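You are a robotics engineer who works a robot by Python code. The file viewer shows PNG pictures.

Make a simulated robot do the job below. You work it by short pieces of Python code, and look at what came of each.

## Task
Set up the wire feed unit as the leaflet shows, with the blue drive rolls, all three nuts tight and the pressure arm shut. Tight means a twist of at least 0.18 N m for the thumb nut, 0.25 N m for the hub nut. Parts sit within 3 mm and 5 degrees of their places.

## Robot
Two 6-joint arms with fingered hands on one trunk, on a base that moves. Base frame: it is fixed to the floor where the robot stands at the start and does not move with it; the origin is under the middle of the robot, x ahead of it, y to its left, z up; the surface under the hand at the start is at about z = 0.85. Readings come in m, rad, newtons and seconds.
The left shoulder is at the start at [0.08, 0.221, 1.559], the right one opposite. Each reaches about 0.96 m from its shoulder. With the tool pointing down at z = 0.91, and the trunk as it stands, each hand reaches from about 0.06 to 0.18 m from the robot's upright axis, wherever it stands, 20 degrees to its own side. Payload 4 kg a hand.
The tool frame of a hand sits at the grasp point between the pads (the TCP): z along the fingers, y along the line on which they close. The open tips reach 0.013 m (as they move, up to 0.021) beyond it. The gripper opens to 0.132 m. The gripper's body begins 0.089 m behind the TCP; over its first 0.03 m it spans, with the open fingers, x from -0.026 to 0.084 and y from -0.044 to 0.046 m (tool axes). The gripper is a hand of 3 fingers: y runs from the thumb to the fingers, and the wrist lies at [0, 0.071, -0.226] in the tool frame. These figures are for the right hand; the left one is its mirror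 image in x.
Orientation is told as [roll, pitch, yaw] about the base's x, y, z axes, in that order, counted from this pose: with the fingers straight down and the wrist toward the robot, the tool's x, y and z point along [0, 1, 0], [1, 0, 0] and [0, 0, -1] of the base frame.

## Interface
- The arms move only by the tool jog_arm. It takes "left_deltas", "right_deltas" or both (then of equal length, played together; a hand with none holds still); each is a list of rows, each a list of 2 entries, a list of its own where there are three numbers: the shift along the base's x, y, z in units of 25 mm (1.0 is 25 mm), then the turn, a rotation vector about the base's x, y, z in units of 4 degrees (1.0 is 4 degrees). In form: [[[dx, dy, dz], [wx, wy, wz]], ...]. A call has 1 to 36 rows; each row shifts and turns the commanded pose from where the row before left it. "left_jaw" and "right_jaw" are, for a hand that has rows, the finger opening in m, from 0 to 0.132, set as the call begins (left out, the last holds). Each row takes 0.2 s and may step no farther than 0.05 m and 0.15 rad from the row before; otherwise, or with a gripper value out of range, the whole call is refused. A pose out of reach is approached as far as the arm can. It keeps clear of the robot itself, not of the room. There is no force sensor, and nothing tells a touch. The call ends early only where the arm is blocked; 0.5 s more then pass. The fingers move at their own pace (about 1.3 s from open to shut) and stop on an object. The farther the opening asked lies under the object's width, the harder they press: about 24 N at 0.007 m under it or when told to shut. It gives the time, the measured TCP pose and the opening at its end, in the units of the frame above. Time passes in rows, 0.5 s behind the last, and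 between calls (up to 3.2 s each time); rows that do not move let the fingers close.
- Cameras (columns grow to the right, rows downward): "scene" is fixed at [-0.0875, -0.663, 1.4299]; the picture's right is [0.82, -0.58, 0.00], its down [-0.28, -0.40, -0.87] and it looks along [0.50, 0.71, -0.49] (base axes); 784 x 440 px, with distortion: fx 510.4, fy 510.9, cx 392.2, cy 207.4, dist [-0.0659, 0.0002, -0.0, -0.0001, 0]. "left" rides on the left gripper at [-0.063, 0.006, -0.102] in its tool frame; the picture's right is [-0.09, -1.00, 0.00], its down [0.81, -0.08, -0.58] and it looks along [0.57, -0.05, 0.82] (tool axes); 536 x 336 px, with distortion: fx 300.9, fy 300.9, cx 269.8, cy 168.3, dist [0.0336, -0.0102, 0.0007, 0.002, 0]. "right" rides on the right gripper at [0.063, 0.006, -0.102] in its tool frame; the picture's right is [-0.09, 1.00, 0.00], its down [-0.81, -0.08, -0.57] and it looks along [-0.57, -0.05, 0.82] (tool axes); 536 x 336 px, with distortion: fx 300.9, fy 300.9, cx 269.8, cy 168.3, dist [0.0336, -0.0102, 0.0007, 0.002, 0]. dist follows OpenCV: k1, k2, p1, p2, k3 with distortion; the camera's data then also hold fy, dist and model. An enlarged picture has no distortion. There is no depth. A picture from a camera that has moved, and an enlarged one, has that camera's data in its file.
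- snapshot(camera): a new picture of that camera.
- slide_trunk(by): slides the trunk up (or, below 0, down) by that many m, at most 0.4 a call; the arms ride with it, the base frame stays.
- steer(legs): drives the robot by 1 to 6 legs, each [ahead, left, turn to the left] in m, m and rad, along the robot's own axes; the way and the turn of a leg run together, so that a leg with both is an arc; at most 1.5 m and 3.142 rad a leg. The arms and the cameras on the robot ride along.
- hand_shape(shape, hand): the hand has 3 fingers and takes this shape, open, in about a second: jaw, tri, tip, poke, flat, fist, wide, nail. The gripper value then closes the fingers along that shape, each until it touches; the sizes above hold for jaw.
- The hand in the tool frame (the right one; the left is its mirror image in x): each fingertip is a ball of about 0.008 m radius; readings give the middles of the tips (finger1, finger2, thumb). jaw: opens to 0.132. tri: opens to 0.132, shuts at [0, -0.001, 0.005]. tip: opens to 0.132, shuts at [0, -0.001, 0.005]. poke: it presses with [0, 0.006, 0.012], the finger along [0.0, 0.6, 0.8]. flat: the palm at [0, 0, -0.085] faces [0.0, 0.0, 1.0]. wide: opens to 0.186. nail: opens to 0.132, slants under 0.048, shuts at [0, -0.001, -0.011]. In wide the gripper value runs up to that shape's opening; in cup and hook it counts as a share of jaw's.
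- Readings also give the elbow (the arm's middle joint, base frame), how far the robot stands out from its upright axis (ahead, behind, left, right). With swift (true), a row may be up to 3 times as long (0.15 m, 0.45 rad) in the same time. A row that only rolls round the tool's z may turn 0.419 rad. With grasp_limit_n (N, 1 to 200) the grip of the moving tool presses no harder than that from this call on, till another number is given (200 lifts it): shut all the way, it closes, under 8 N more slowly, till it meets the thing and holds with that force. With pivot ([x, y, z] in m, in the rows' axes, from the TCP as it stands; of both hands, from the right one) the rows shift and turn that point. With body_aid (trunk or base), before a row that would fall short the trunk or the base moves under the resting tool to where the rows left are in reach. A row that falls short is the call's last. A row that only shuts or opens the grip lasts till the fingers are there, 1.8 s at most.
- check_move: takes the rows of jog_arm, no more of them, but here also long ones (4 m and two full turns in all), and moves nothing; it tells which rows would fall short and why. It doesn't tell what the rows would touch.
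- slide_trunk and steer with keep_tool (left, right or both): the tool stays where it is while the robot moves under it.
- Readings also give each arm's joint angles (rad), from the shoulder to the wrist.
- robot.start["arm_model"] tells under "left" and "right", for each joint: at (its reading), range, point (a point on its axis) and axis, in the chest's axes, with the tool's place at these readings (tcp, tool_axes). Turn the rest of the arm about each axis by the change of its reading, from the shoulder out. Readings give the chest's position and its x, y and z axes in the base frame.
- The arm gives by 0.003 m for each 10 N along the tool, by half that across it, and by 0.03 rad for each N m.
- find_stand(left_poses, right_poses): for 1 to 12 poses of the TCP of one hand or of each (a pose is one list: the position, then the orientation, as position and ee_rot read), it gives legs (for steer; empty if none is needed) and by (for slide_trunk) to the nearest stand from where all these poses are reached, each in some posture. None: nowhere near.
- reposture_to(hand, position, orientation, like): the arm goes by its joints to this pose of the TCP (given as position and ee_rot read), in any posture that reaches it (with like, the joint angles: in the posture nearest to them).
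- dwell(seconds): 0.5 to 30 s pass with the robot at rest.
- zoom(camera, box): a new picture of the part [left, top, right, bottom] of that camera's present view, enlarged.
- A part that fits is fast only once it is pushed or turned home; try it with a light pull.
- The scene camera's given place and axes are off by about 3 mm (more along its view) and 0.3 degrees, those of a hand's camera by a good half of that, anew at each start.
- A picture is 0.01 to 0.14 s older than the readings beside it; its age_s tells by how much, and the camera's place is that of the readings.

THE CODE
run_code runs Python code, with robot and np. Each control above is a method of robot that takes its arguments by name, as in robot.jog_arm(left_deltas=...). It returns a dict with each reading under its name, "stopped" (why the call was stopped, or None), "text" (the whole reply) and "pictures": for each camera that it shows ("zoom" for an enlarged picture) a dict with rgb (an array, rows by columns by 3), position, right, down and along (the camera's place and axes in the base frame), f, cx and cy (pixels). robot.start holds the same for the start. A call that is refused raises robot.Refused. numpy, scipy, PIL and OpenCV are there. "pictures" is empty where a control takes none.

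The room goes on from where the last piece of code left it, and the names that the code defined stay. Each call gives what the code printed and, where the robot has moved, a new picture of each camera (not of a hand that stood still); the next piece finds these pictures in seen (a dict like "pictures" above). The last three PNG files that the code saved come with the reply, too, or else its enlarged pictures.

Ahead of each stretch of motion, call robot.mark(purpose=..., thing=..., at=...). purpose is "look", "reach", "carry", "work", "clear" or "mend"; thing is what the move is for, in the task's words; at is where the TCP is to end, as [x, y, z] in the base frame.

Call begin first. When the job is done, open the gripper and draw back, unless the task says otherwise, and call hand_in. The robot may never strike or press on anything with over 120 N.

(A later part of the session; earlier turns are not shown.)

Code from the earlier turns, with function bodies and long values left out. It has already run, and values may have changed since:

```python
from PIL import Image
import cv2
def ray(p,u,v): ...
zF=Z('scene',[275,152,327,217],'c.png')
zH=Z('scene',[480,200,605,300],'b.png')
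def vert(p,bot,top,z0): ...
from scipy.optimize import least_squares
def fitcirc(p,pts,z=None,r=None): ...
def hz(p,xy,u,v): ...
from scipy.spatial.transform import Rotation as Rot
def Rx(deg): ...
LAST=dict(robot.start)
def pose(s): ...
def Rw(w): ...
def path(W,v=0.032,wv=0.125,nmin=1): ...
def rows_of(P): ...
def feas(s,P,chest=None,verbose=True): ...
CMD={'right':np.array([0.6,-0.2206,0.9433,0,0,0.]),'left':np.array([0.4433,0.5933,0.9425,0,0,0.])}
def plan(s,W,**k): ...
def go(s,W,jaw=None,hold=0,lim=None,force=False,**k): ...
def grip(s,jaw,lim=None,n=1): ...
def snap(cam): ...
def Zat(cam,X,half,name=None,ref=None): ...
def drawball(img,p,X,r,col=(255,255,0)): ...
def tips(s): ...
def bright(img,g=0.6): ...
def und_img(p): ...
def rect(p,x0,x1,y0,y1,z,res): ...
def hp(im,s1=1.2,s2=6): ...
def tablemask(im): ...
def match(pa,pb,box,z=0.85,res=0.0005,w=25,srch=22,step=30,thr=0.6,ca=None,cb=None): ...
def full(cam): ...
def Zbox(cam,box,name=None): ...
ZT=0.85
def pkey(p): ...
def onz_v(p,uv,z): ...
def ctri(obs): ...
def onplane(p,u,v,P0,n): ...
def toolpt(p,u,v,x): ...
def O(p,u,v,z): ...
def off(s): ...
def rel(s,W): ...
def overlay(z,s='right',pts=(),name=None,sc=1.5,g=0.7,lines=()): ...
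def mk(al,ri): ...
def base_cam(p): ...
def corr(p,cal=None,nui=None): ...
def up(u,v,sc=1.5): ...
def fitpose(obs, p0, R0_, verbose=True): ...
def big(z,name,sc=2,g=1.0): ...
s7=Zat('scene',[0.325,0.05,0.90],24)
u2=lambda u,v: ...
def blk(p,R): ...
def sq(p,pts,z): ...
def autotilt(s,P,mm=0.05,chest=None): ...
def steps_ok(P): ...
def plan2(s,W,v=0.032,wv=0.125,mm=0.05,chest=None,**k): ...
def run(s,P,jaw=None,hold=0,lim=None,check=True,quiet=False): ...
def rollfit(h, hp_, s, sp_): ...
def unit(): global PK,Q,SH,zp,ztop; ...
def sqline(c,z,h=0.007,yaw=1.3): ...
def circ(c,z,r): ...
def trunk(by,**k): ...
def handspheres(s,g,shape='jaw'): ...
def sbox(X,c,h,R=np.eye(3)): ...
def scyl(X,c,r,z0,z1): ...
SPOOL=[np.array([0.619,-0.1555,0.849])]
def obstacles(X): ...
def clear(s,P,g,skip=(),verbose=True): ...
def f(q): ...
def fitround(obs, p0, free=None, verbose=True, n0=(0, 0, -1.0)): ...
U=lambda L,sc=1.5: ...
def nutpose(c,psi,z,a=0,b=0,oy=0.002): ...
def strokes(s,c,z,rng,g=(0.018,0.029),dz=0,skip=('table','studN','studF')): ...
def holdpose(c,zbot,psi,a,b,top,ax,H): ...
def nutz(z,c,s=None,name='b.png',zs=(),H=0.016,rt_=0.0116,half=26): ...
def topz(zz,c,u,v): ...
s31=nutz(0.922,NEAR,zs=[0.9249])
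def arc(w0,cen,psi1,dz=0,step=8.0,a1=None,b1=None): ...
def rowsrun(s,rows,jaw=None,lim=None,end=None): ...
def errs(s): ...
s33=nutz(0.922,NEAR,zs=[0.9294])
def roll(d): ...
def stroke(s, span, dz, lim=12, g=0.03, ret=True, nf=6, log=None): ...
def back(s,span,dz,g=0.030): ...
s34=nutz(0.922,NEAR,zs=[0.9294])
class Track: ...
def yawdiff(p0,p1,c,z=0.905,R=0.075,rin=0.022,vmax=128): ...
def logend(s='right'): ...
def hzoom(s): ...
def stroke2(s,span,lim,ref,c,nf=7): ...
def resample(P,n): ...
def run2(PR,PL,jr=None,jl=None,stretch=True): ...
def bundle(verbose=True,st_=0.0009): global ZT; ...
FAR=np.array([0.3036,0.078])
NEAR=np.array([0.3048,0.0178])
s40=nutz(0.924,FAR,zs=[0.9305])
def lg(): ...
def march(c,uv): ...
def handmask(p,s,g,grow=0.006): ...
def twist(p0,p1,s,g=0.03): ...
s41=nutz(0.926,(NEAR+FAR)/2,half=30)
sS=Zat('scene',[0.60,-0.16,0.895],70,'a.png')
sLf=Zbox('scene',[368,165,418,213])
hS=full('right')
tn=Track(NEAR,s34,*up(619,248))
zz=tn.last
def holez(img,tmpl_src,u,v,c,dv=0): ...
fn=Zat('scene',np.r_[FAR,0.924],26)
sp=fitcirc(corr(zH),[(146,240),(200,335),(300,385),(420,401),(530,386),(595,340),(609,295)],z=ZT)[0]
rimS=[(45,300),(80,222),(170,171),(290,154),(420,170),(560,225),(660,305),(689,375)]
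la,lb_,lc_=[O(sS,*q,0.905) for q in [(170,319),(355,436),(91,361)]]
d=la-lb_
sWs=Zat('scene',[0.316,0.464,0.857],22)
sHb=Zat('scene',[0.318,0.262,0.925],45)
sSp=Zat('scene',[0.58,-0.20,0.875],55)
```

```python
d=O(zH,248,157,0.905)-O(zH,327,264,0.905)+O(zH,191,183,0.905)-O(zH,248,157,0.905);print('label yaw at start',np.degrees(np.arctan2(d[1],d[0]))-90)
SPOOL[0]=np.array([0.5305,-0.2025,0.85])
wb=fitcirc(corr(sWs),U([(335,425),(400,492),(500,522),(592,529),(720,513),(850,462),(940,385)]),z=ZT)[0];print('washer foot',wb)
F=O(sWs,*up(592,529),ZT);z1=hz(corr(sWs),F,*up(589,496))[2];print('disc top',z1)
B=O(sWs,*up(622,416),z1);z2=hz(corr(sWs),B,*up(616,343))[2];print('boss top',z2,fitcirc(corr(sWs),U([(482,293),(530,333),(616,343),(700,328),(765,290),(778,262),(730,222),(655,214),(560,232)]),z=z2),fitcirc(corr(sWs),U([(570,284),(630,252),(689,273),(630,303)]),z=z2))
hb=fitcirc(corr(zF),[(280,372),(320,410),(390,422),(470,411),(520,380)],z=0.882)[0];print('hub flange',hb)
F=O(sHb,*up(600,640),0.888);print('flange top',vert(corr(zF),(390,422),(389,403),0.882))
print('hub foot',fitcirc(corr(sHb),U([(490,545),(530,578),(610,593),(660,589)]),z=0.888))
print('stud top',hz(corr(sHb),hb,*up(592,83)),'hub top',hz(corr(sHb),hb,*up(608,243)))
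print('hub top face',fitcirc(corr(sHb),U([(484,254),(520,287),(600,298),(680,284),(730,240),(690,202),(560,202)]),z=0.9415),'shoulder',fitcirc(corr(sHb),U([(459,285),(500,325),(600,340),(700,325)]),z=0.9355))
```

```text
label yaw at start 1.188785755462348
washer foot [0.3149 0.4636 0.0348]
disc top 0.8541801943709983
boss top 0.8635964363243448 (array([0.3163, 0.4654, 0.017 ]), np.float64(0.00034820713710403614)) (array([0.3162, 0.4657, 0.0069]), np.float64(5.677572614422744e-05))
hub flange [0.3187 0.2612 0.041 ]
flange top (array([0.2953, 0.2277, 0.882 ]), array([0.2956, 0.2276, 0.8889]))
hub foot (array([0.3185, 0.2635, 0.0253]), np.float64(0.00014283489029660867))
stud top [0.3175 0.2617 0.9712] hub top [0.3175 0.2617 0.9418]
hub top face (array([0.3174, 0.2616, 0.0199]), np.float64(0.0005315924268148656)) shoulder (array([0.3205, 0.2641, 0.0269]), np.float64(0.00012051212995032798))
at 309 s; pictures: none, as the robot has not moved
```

```python
robot.mark(purpose='clear',thing='second thumb nut',at=[0.305,0.079,0.95])
c=CMD['left'].copy()
r=run('left',plan('left',[[c[0]+0.0005,c[1]+0.001,0.948,-198,0,0]],v=0.012),quiet=True)
robot.mark(purpose='reach',thing='wire spool',at=[0.5305,-0.1415,0.90])
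PL=plan2('left',[[0.35,0.13,0.965,-170],[0.405,0.27,0.965,-135],[0.375,0.44,0.955,-115],[0.315,0.555,0.935,-110]],mm=0.02,v=0.036)
PR=plan2('right',[[0.5315,-0.141,0.93,-90]],mm=0.02)
feas('left',PL);clear('left',PL,0.03);feas('right',PR);clear('right',PR,0.094)
r=run2(PR,PL,jr=0.094)
h40=full('right');overlay(h40,name='a.png',sc=2,g=0.6,lines=[circ(SPOOL[0],0.905,0.1),circ(SPOOL[0],0.905,0.0275)])
s42=Zat('scene',[0.53,-0.19,0.91],70);_=overlay(s42,name='b.png',g=0.6,lines=[circ(SPOOL[0],0.905,0.1),circ(SPOOL[0],0.905,0.0275)])
```

```text
n 19 margins [0.27, 0.33, 0.42, 0.48, 0.49, 0.5, 0.52, 0.54, 0.57, 0.59, 0.6, 0.61, 0.63, 0.62, 0.57, 0.51, 0.44, 0.36, 0.29, 0.25] q_end [ 0.9  -0.11  0.    1.73 -0.25 -0.97 -2.75]
 clear: [('block', 17.8, 0, 'thnail'), ('studF', 23.1, 1, 'f-'), ('rollF', 24.7, 0, 'f-nail'), ('roller1', 32.5, 1, 'thnail'), ('arm', 32.5, 3, 'thnail')]
n 5 margins [0.61, 0.58, 0.53, 0.5, 0.47, 0.46] q_end [-0.02  0.2   0.    1.36  0.7  -1.55  1.58]
 clear: [('spool', 9.5, 5, 'f+nail'), ('table', 65.5, 5, 'f+nail'), ('wall', 83.0, 0, 'cam'), ('slab', 90.3, 5, 'th'), ('handle', 97.3, 4, 'thmid')]
right t 314.1 pos [ 0.5311 -0.1419  0.9304] rpy [  0.06  -0.06 -90.01] open 0.095 q [-0.02  0.18  0.    1.38  0.7  -1.55  1.58] chest [0.0027, 0.0017, 1.5572] stopped None
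(array([-0.4, -0.9,  0.4]), array([-0.06, -0.06, -0.01]))
left t 314.1 pos [0.313  0.5537 0.9362] rpy [  -0.06   -0.23 -109.89] open 0.0286 q [ 0.91 -0.12  0.    1.74 -0.24 -0.97 -2.76] chest [0.0027, 0.0017, 1.5572] stopped None
(array([-2. , -1.3,  1.2]), array([-0.2 ,  0.13,  0.11]))
at 314 s; pictures: scene, right, left, a.png, b.png
```

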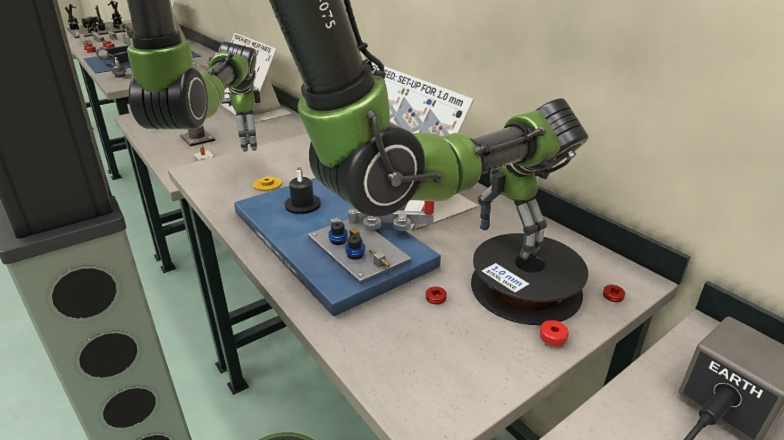

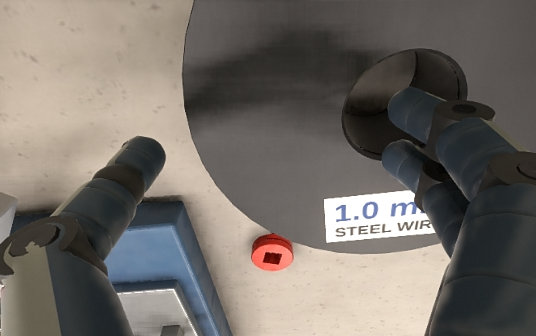

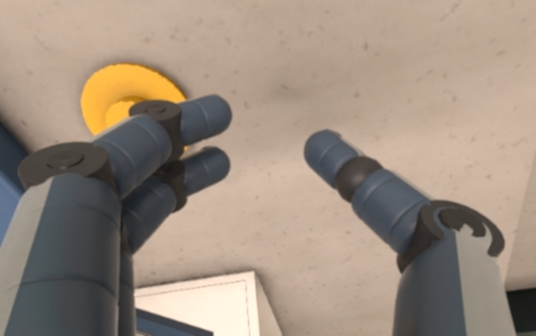

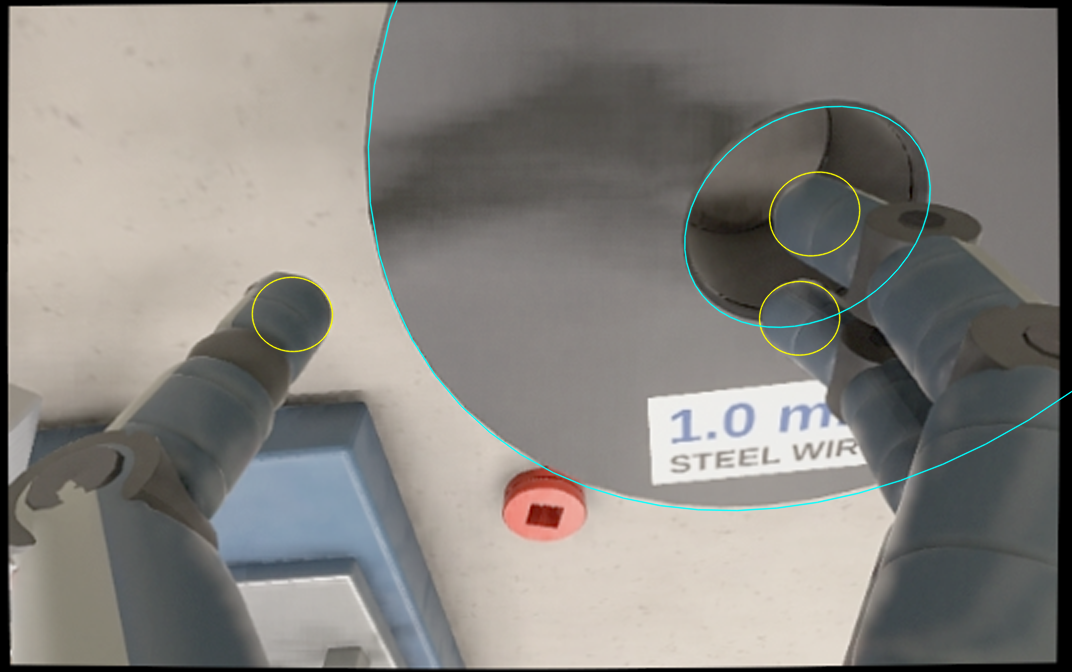

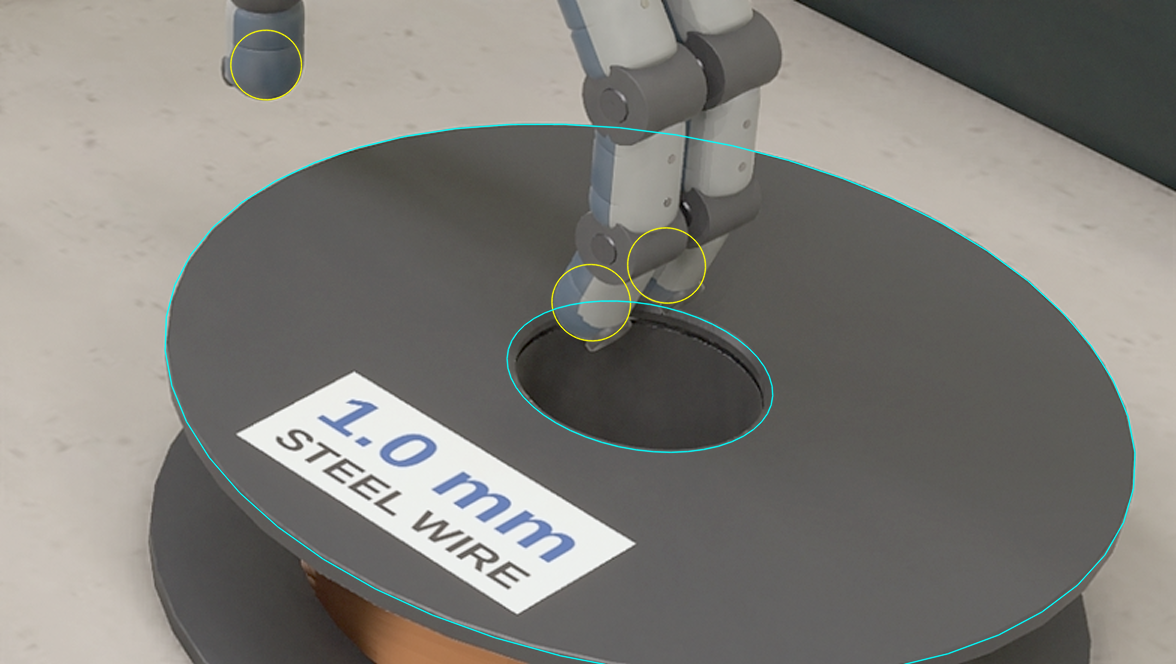

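```python
pT,RT=pose('right');print('DIP',toolpt(s42,*up(603,249),-0.021),'PIP',toolpt(s42,*up(613,104),-0.023),LAST['right_fingertips'])
c=CMD['right'].copy();c[2]=0.9005;c[1]-=0.0005
r=run('right',plan('right',[c],v=0.011))
r=grip('right',0.0,lim=200);h41=full('right')
s43=Zat('scene',[0.53,-0.19,0.89],75);_=overlay(s43,name='c.png',g=0.6,sc=1.2)
robot.mark(purpose='carry',thing='wire spool',at=[0.318,0.323,0.965])
c[2]+=0.016
r=run('right',plan('right',[c],v=0.004));print(LAST['right_fingertips'],LAST['right_opening'])
h42=full('right');Image.fromarray(np.hstack([bright(h41['rgb'],0.6),bright(h42['rgb'],0.6)])).save('a.png')
s44=Zat('scene',[0.53,-0.19,0.89],75);_=overlay(s44,name='b.png',g=0.6,sc=1.5)
```

```text
DIP [-0.021   0.0623 -0.0154] PIP [-0.023   0.0611 -0.0506] [[0.0121, 0.0537, 0.0063], [-0.012, 0.0543, 0.0059], [-0.0004, -0.0545, 0.0055]]
right t 315.6 pos [ 0.5303 -0.1424  0.901 ] rpy [  0.06  -0.06 -90.01] open 0.095 q [-0.02  0.2   0.    1.28  0.7  -1.48  1.52] chest [0.0029, 0.0017, 1.5572] stopped None
 err mm [-1.2 -0.9  0.5] deg [-0.06 -0.06 -0.01]
right t 317.2 pos [ 0.5298 -0.1417  0.8992] rpy [  0.06  -0.4  -90.01] open 0.0682 q [-0.02  0.2   0.    1.27  0.7  -1.48  1.52] chest [0.0038, 0.0001, 1.5589] stopped None
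 tips [[0.0122, 0.0417, 0.0046], [-0.012, 0.0444, 0.0054], [0.0003, -0.0434, 0.0038]]
right t 319.1 pos [ 0.5308 -0.1431  0.9153] rpy [  0.06   0.69 -90.07] open 0.0665 q [-0.01  0.19  0.    1.34  0.71 -1.52  1.55] chest [0.0052, 0.0011, 1.5575] stopped None
 err mm [-0.7 -1.6 -1.2] deg [ 0.69 -0.06 -0.07]
[[0.0123, 0.043, 0.0055], [-0.012, 0.0444, 0.0054], [-0.0005, -0.0397, 0.0025]] 0.0665
at 319 s; pictures: scene, right, c.png, a.png, b.png
```

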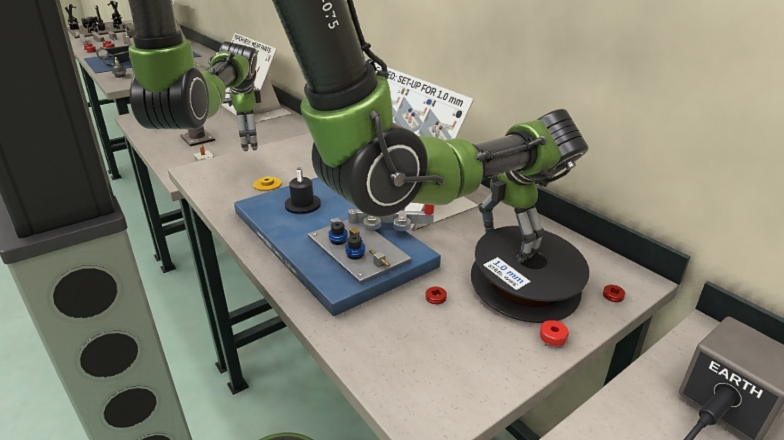

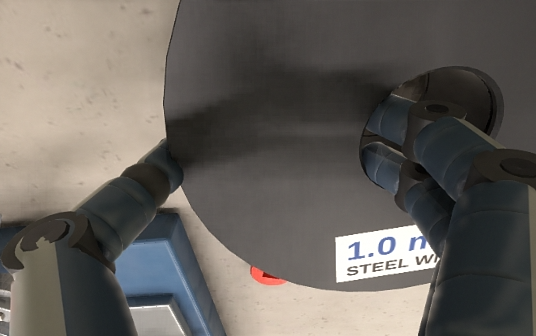

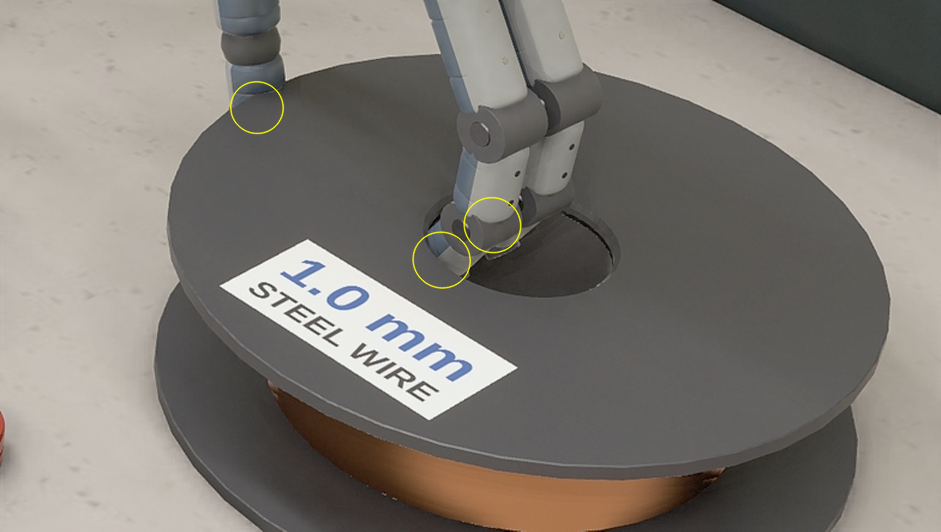

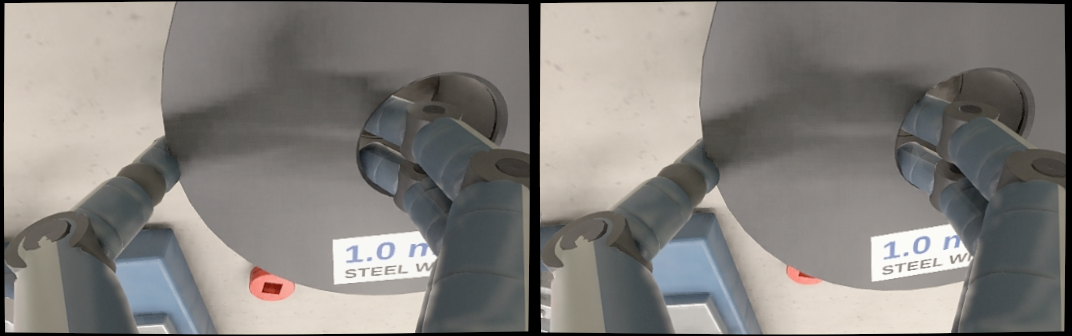

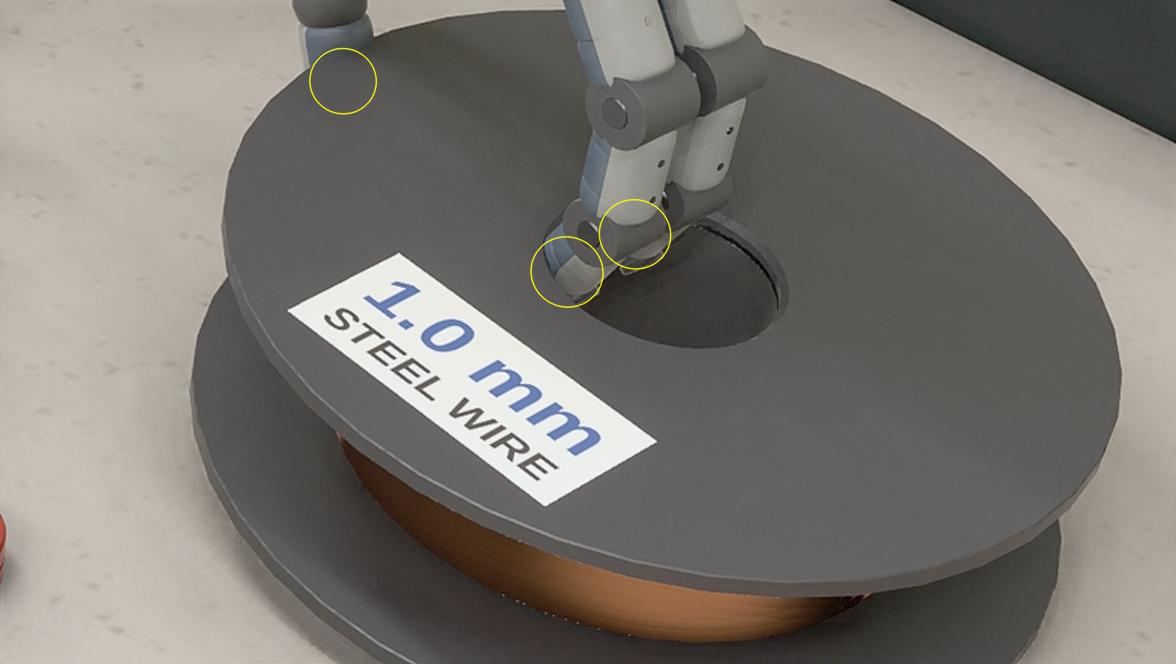

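```python
SC=np.array([*fitcirc(corr(s42),U([(166,340),(215,228),(350,150),(560,124),(760,152),(960,235),(1100,365),(1135,460),(1060,597),(400,612),(240,500)]),z=0.905)[0][:2],0.905]);print(SC)
LB=[O(s42,*up(*q),0.905)-SC for q in [(354,372),(236,434),(517,614),(636,544)]];print(LB)
def spoolfit(pts,rims,p0):
    C={}
    for o in pts+rims: C[id(o[0])]=corr(o[0])
    def f(x):
        R=Rot.from_rotvec(x[3:]).as_matrix();c=p0+x[:3];r=[]
        for p,u,v,m in pts:
            o,d=ray(C[id(p)],u,v);X=c+R@m-o;r+=list((X-d*(X@d))*1000)
        for p,L,rad,dep in rims:
            cc=c-R[:,2]*dep
            for u,v in L: r.append((np.linalg.norm(onplane(C[id(p)],u,v,cc,R[:,2])-cc)-rad)*600)
        return np.array(r)
    s=least_squares(f,np.zeros(6),x_scale=[1e-3]*3+[0.02]*3);R=Rot.from_rotvec(s.x[3:]).as_matrix();c=p0+s.x[:3]
    print('top',c,'rot',np.degrees(s.x[3:]).round(2),'bottom centre',c-R[:,2]*0.055,'lowest',round(c[2]-0.055*R[2,2]-0.1*np.hypot(R[0,2],R[1,2]),4),'rms',np.sqrt((s.fun**2).mean()).round(2))
    return c,R
pts=[(s44,*up(*q),m) for q,m in zip([(399,253),(288,310),(548,506),(657,441)],LB)]+[(h42,335,237,LB[0]),(h42,337.5,281,LB[1])]
rims=[(s44,U([(222,215),(270,103),(420,22),(560,10),(800,62),(980,160),(1100,295),(1122,380)]),0.0998,0),(h42,[(165,60),(164,105),(176,165),(220,235),(290,280)],0.0998,0)]
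c_,R_=spoolfit(pts,rims,SC)
```

```text
[ 0.5295 -0.2029  0.905 ]
[array([-0.0478,  0.036 ,  0.    ]), array([-0.0837,  0.0345,  0.    ]), array([-0.0802, -0.0405,  0.    ]), array([-0.0442, -0.039 ,  0.    ])]
top [ 0.5304 -0.2052  0.9144] rot [ 5.91  0.3  -0.15] bottom centre [ 0.5302 -0.1995  0.8597] lowest 0.8494 rms 0.51
at 319 s; pictures: none, as the robot has not moved
```

```python
c=CMD['right'].copy();print(np.degrees(Rot.from_matrix(Rw([0,0,0,-90,-3,0])@Rw(c).T).as_rotvec()))
c[2]+=0.004;c[4]=-3
if np.degrees(Rot.from_matrix(Rw(c)@Rw(CMD['right']).T).as_rotvec())[0]>0: c[4]=3
print(c)
r=run('right',plan('right',[c],v=0.002,wv=0.02));print(LAST['right_fingertips'],LAST['right_opening'])
h43=full('right');Image.fromarray(np.hstack([bright(h42['rgb'],0.6),bright(h43['rgb'],0.6)])).save('a.png')
s45=Zat('scene',[0.53,-0.195,0.885],80);_=overlay(s45,name='b.png',g=0.6,sc=1.5)
```

```text
[-3. -0.  0.]
[  0.5315  -0.1415   0.9205 -90.      -3.       0.    ]
right t 320.4 pos [ 0.53   -0.1435  0.9206] rpy [ -0.11  -2.86 -89.9 ] open 0.0619 q [-0.04  0.19  0.    1.36  0.65 -1.53  1.59] chest [0.0049, 0.0013, 1.5575] stopped None
 err mm [-1.5 -2.   0.1] deg [0.14 0.11 0.1 ]
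[[0.0124, 0.0404, 0.0061], [-0.012, 0.0421, 0.0054], [-0.0004, -0.0368, 0.0027]] 0.0619
at 320 s; pictures: scene, right, a.png, b.png
```

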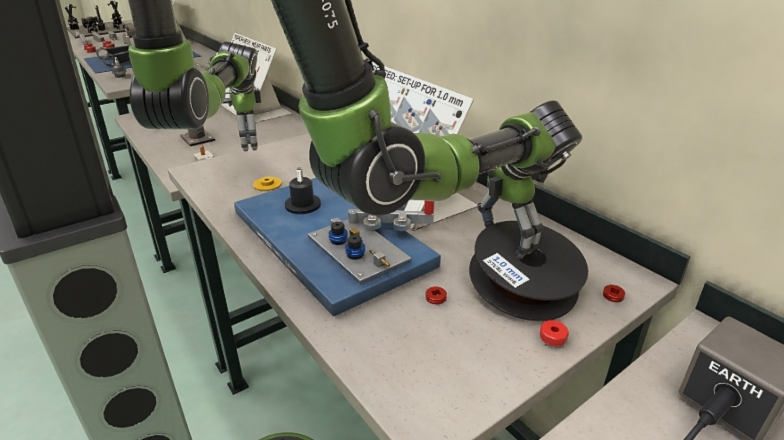

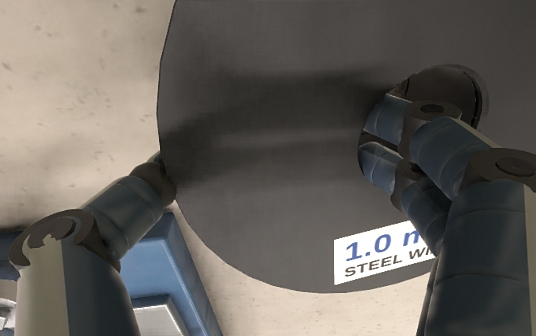

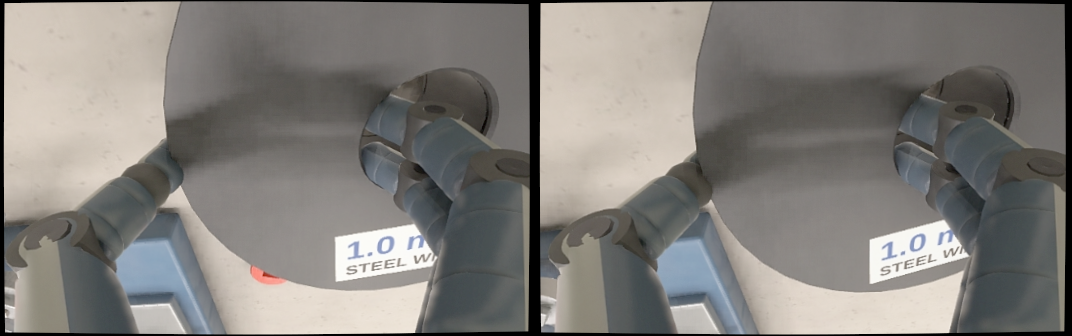

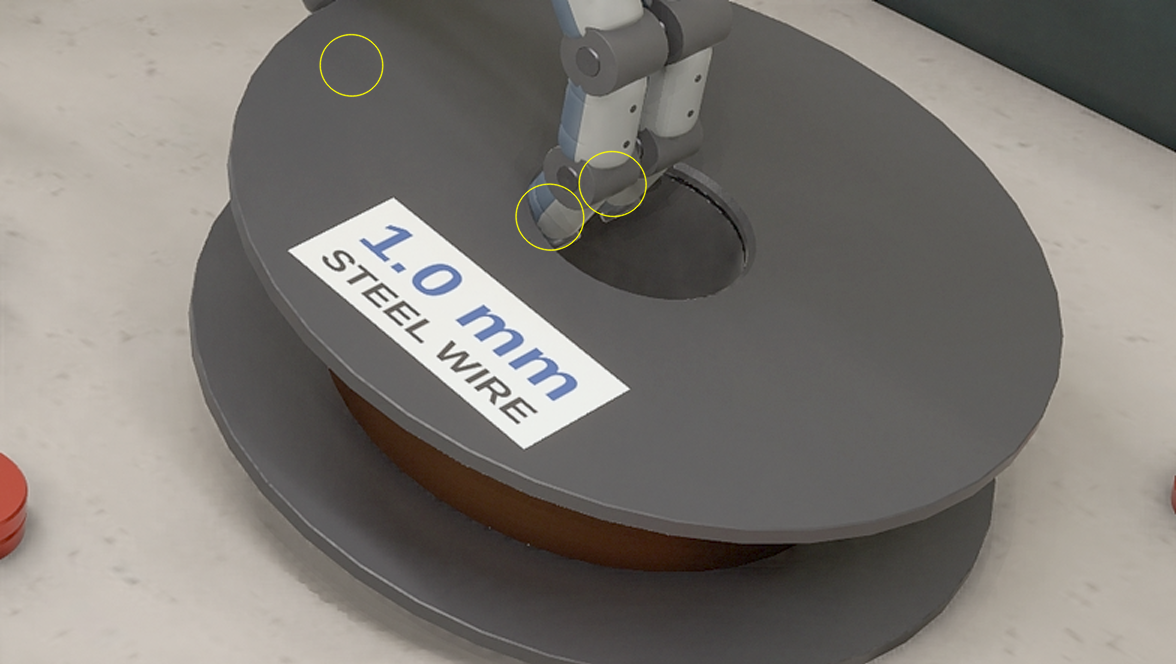

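```python
pts=[(s45,*up(*q),m) for q,m in zip([(394,198),(289,250),(524,449),(630,389)],LB)]
rims=[(s45,U([(227,165),(240,95),(290,25),(800,30),(950,130),(1045,260),(1062,340)]),0.0998,0)]
c_,R_=spoolfit(pts,rims,SC)
robot.mark(purpose='mend',thing='wire spool',at=[0.531,-0.138,0.90])
th=np.degrees(Rot.from_matrix(R_).as_rotvec())[0]
edge=c_+R_@[0,-0.1,-0.055];c=CMD['right'].copy();P=[]
for t in np.array([0,0.15,0.35,0.55,0.75,0.9,1.0])*(th-0.7):
    w=c.copy();w[:3]=edge+Rx(-t)@(c[:3]-edge);w[4]=c[4]-t;P.append(w)
P=np.array(P);print(P[-1]);feas('right',P);clear('right',P,0.062,skip=('spool',))
r=run('right',P)
r=grip('right',0.088)
s46=Zat('scene',[0.53,-0.19,0.89],75);_=overlay(s46,name='b.png',g=0.6,sc=1.5,lines=[circ(SC,0.905,0.1)])
```

```text
top [ 0.5292 -0.2037  0.9211] rot [ 9.92  0.14 -0.58] bottom centre [ 0.5291 -0.1943  0.8669] lowest 0.8497 rms 0.14
[  0.5315  -0.1321   0.8953 -90.     -12.2209   0.    ]
n 6 margins [0.49, 0.5, 0.52, 0.54, 0.56, 0.58, 0.59] q_end [-0.15  0.22  0.    1.26  0.48 -1.42  1.66]
 clear: [('table', 22.2, 6, 'thnail'), ('slab', 81.0, 6, 'th'), ('arm', 82.9, 6, 'thmid'), ('handle', 83.4, 6, 'thmid'), ('roller2', 120.1, 6, 'thmid')]
right t 322.4 pos [ 0.53   -0.1331  0.8955] rpy [  0.11 -12.26 -89.78] open 0.0611 q [-0.15  0.21  0.    1.28  0.48 -1.43  1.66] chest [0.0047, -0.0009, 1.5578] stopped None
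 err mm [-1.5 -1.   0.2] deg [-0.04 -0.11  0.24]
right t 324.7 pos [ 0.5293 -0.1329  0.8956] rpy [  0.06 -12.09 -89.73] open 0.0882 q [-0.14  0.21  0.    1.28  0.49 -1.43  1.66] chest [0.0028, 0.001, 1.5585] stopped None
 tips [[0.0126, 0.0519, 0.0047], [-0.0122, 0.0523, 0.005], [0.0003, -0.0531, 0.0034]]
at 325 s; pictures: scene, right, b.png
```

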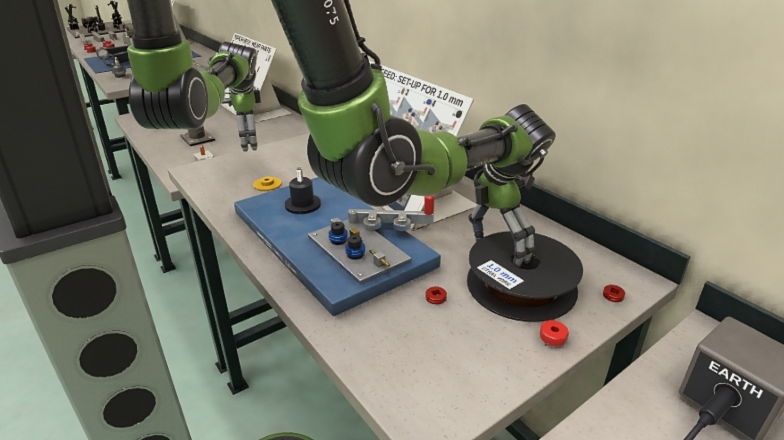

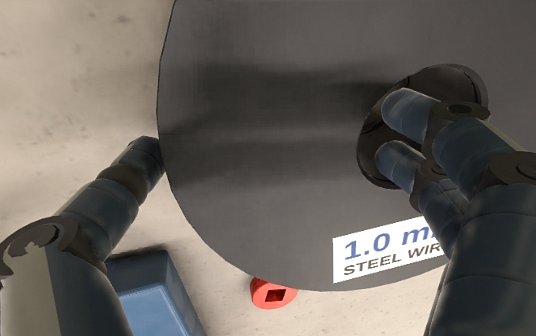

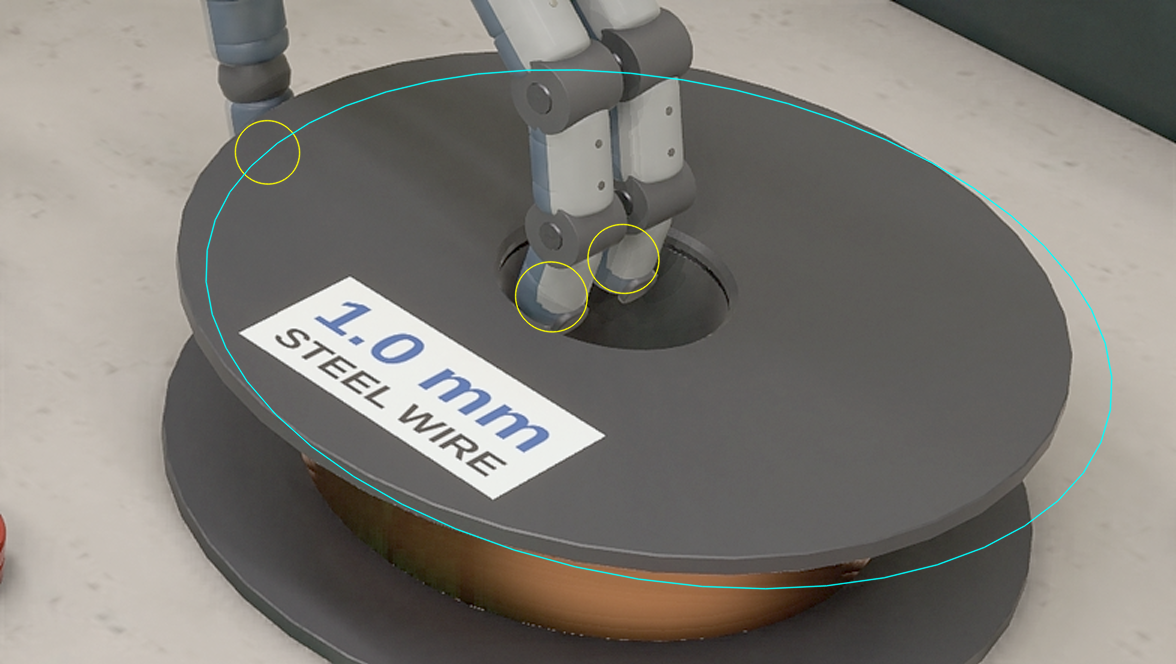

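```python
pts=[(s46,*up(*q),m) for q,m in zip([(350,277),(239,333),(494,499),(606,436)],LB)]
c_,R_=spoolfit(pts,[(s46,U([(177,255),(205,160),(320,84),(470,52),(720,70),(900,143),(1040,270),(1072,355)]),0.0998,0)],SC)
SC2=c_.copy();SPOOL[0]=np.r_[SC2[:2],0.85]
w=[SC2[0]+0.0013,SC2[1]+0.0605+0.001,0.9048,-90,6.5,0]
P=plan('right',[w],wv=0.08);feas('right',P);r=run('right',P)
r=grip('right',0.0,lim=200);h44=full('right')
s47=Zat('scene',[0.53,-0.185,0.89],80);_=overlay(s47,name='c.png',g=0.6,sc=1.2)
c=CMD['right'].copy();c[2]+=0.016
r=run('right',plan('right',[c],v=0.004));print(LAST['right_fingertips'],LAST['right_opening'])
h45=full('right');Image.fromarray(np.hstack([bright(h44['rgb'],0.6),bright(h45['rgb'],0.6)])).save('a.png')
s48=Zat('scene',[0.53,-0.185,0.89],80);_=overlay(s48,name='b.png',g=0.6,sc=1.5)
```

```text
top [ 0.53   -0.1918  0.9047] rot [ 0.16 -0.51 -0.6 ] bottom centre [ 0.5305 -0.1916  0.8497] lowest 0.8487 rms 0.23
n 6 margins [0.59, 0.58, 0.57, 0.55, 0.54, 0.52, 0.51] q_end [ 0.01  0.22  0.    1.23  0.81 -1.49  1.47]
right t 326.2 pos [ 0.5303 -0.1302  0.9048] rpy [  0.11   6.3  -89.84] open 0.0881 q [ 0.01  0.2   0.    1.25  0.81 -1.5   1.48] chest [0.0028, 0.0007, 1.5585] stopped None
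 err mm [-1.   0.1  0. ] deg [-0.2  -0.11  0.15]
right t 327.6 pos [ 0.5302 -0.1299  0.9049] rpy [  0.11   6.3  -89.78] open 0.0693 q [ 0.01  0.2   0.    1.25  0.81 -1.5   1.48] chest [0.0027, 0.0008, 1.5585] stopped None
 tips [[0.0128, 0.0449, 0.0052], [-0.0122, 0.0443, 0.005], [-0.0004, -0.042, 0.0038]]
right t 330.3 pos [ 0.5301 -0.1308  0.9214] rpy [  0.11   6.3  -89.84] open 0.0 q [ 0.01  0.19  0.    1.32  0.81 -1.54  1.51] chest [0.0029, 0.0008, 1.5585] stopped None
 err mm [-1.2 -0.5  0.6] deg [-0.2  -0.11  0.15]
[[0.0117, 0.0067, 0.0049], [-0.0124, 0.0084, 0.0055], [0.0003, -0.0084, 0.0036]] 0.0
at 330 s; pictures: scene, right, c.png, a.png, b.png
```

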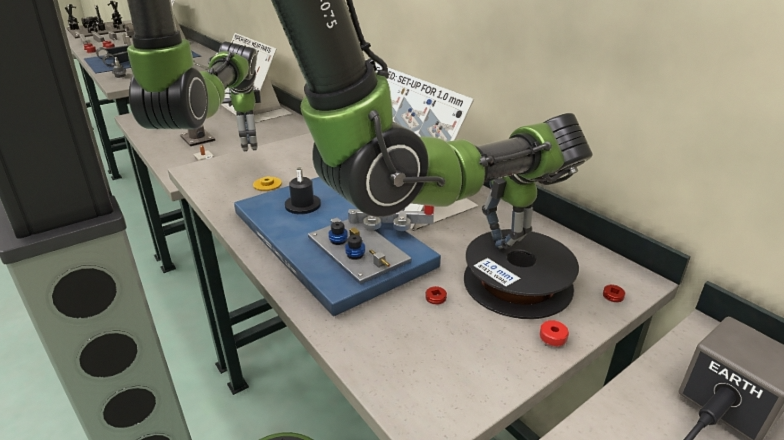

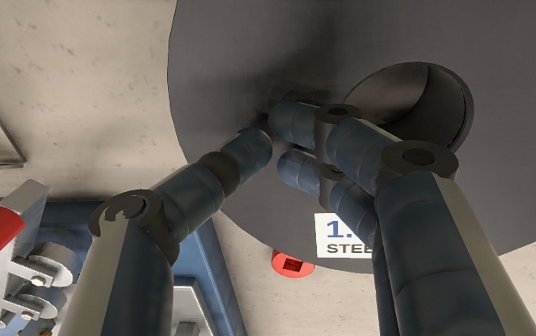

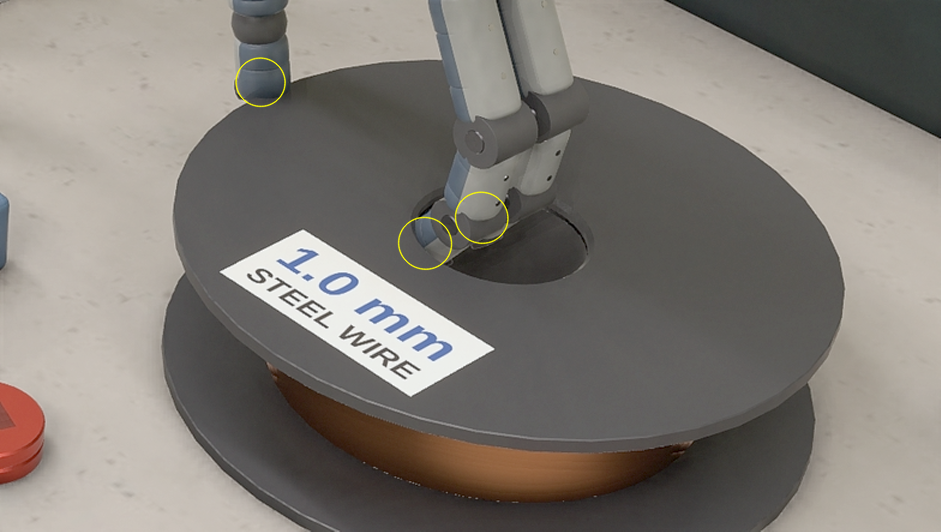

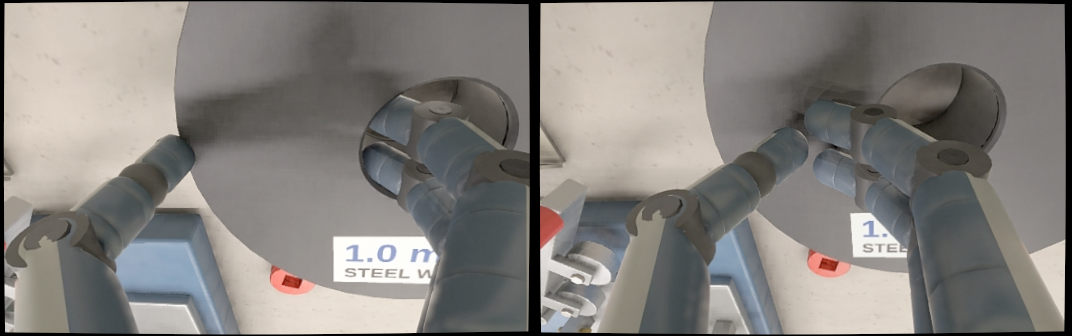

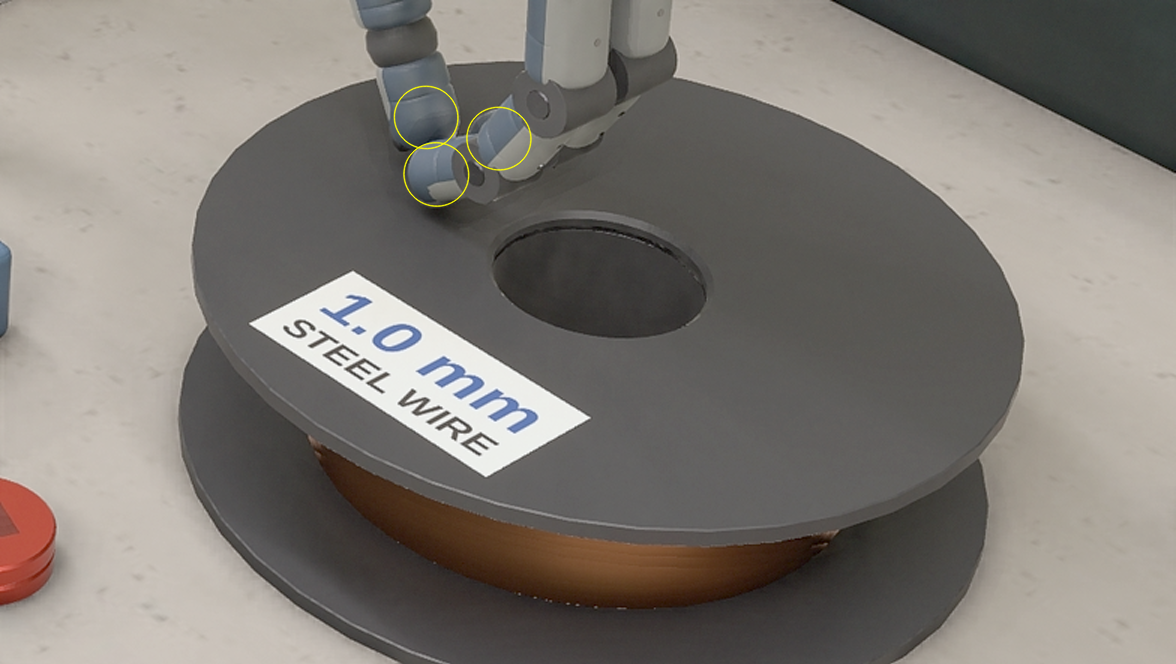

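```python
import inspect
p=snap('scene');Image.fromarray(cv2.resize(p['rgb'],None,fx=2,fy=2,interpolation=cv2.INTER_CUBIC)).save('a.png')
z=Zat('scene',[0.53,-0.18,0.90],100,'b.png')
p=snap('right');Image.fromarray(cv2.resize(p['rgb'],None,fx=2,fy=2,interpolation=cv2.INTER_CUBIC)).save('c.png')
print(LAST['text'])
```

```text
taken
at 330 s; pictures: a.png, b.png, c.png
```

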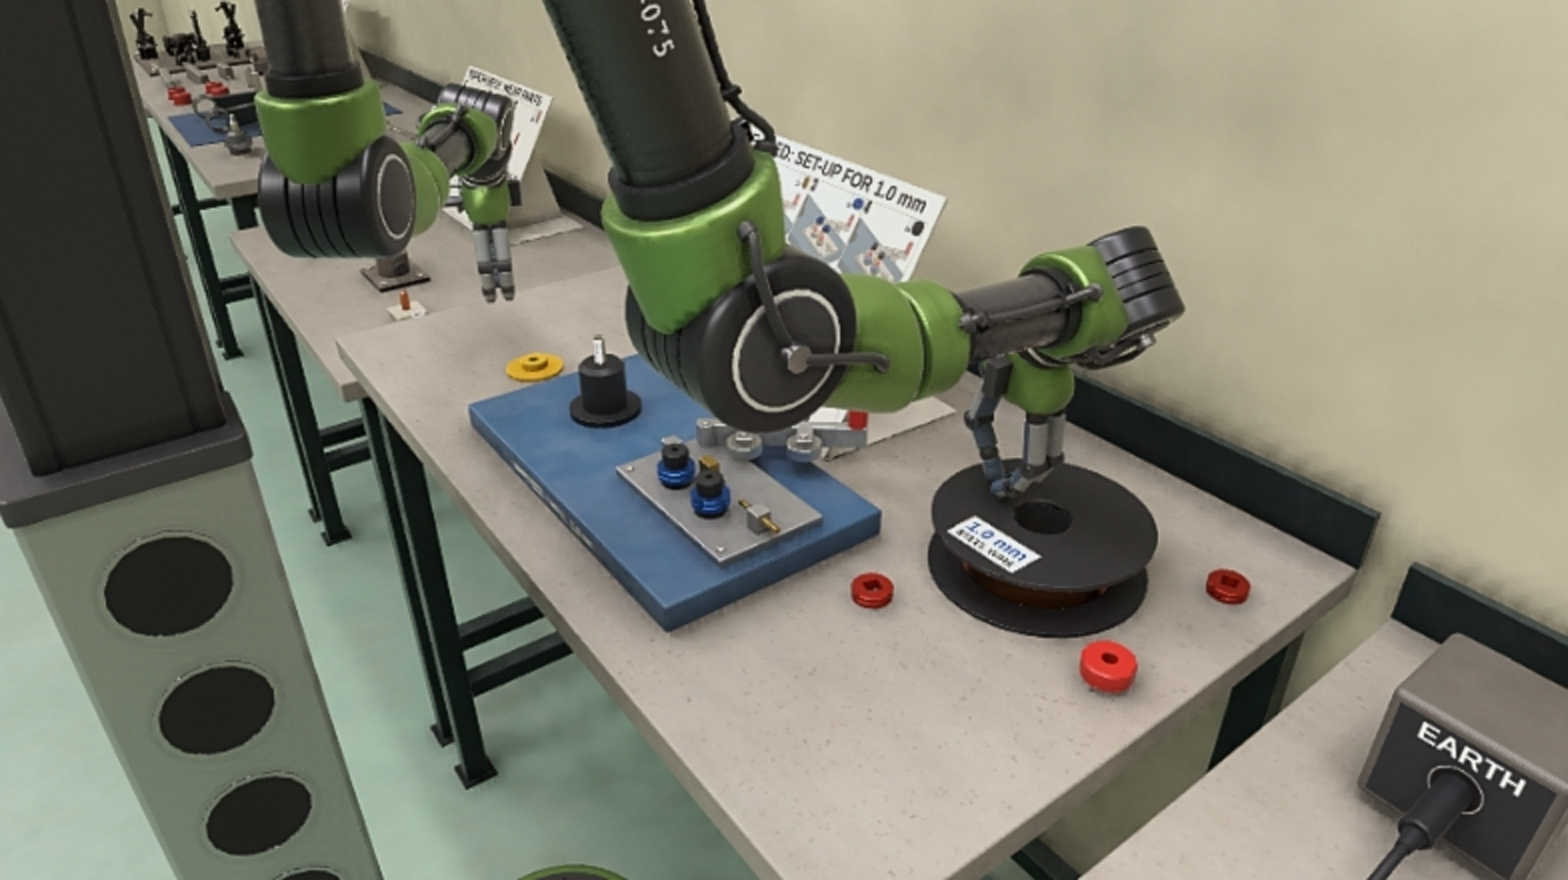

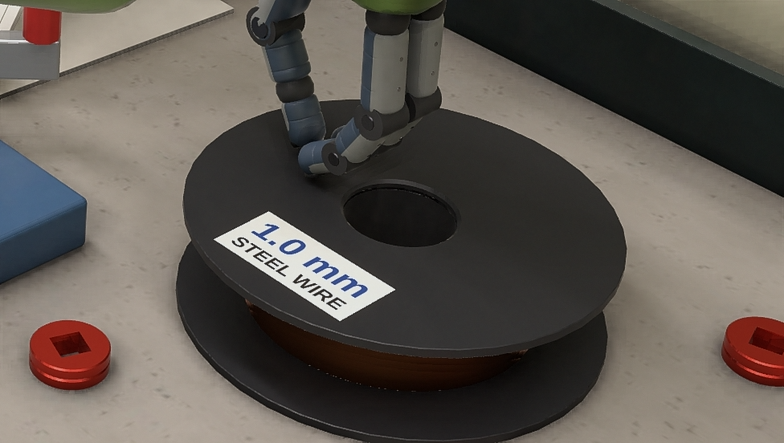

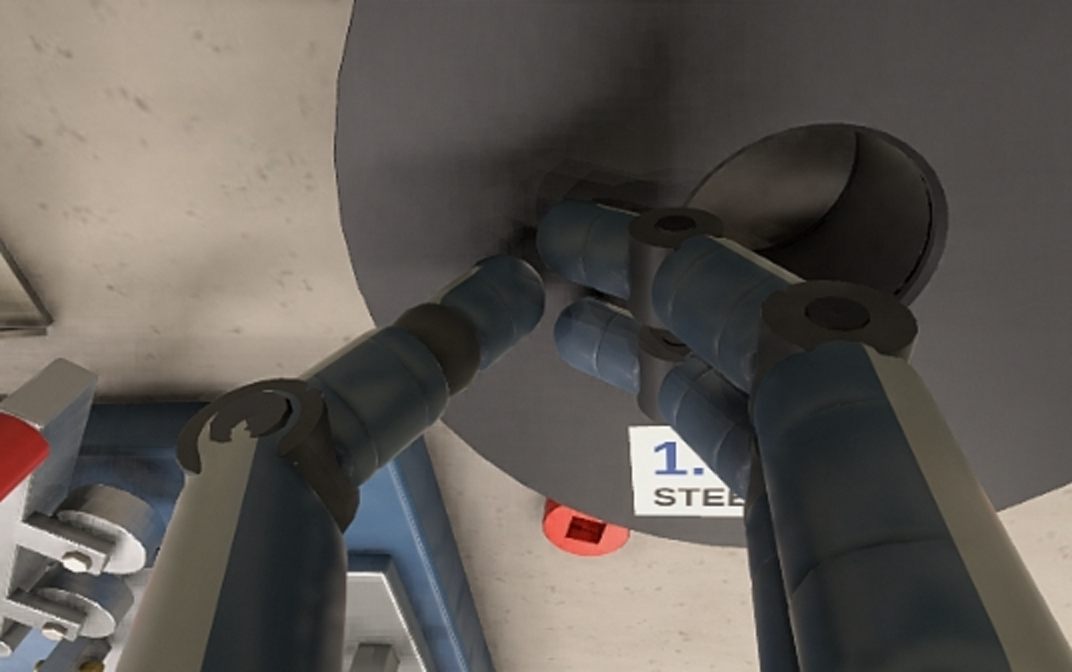

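```python
s50=z; r50=full('right')
Image.fromarray(cv2.resize(bright(r50['rgb'],0.7),None,fx=2,fy=2,interpolation=cv2.INTER_CUBIC)).save('a.png')
overlay(s50,None,name='b.png')
```

```text
at 330 s; pictures: a.png, b.png
```

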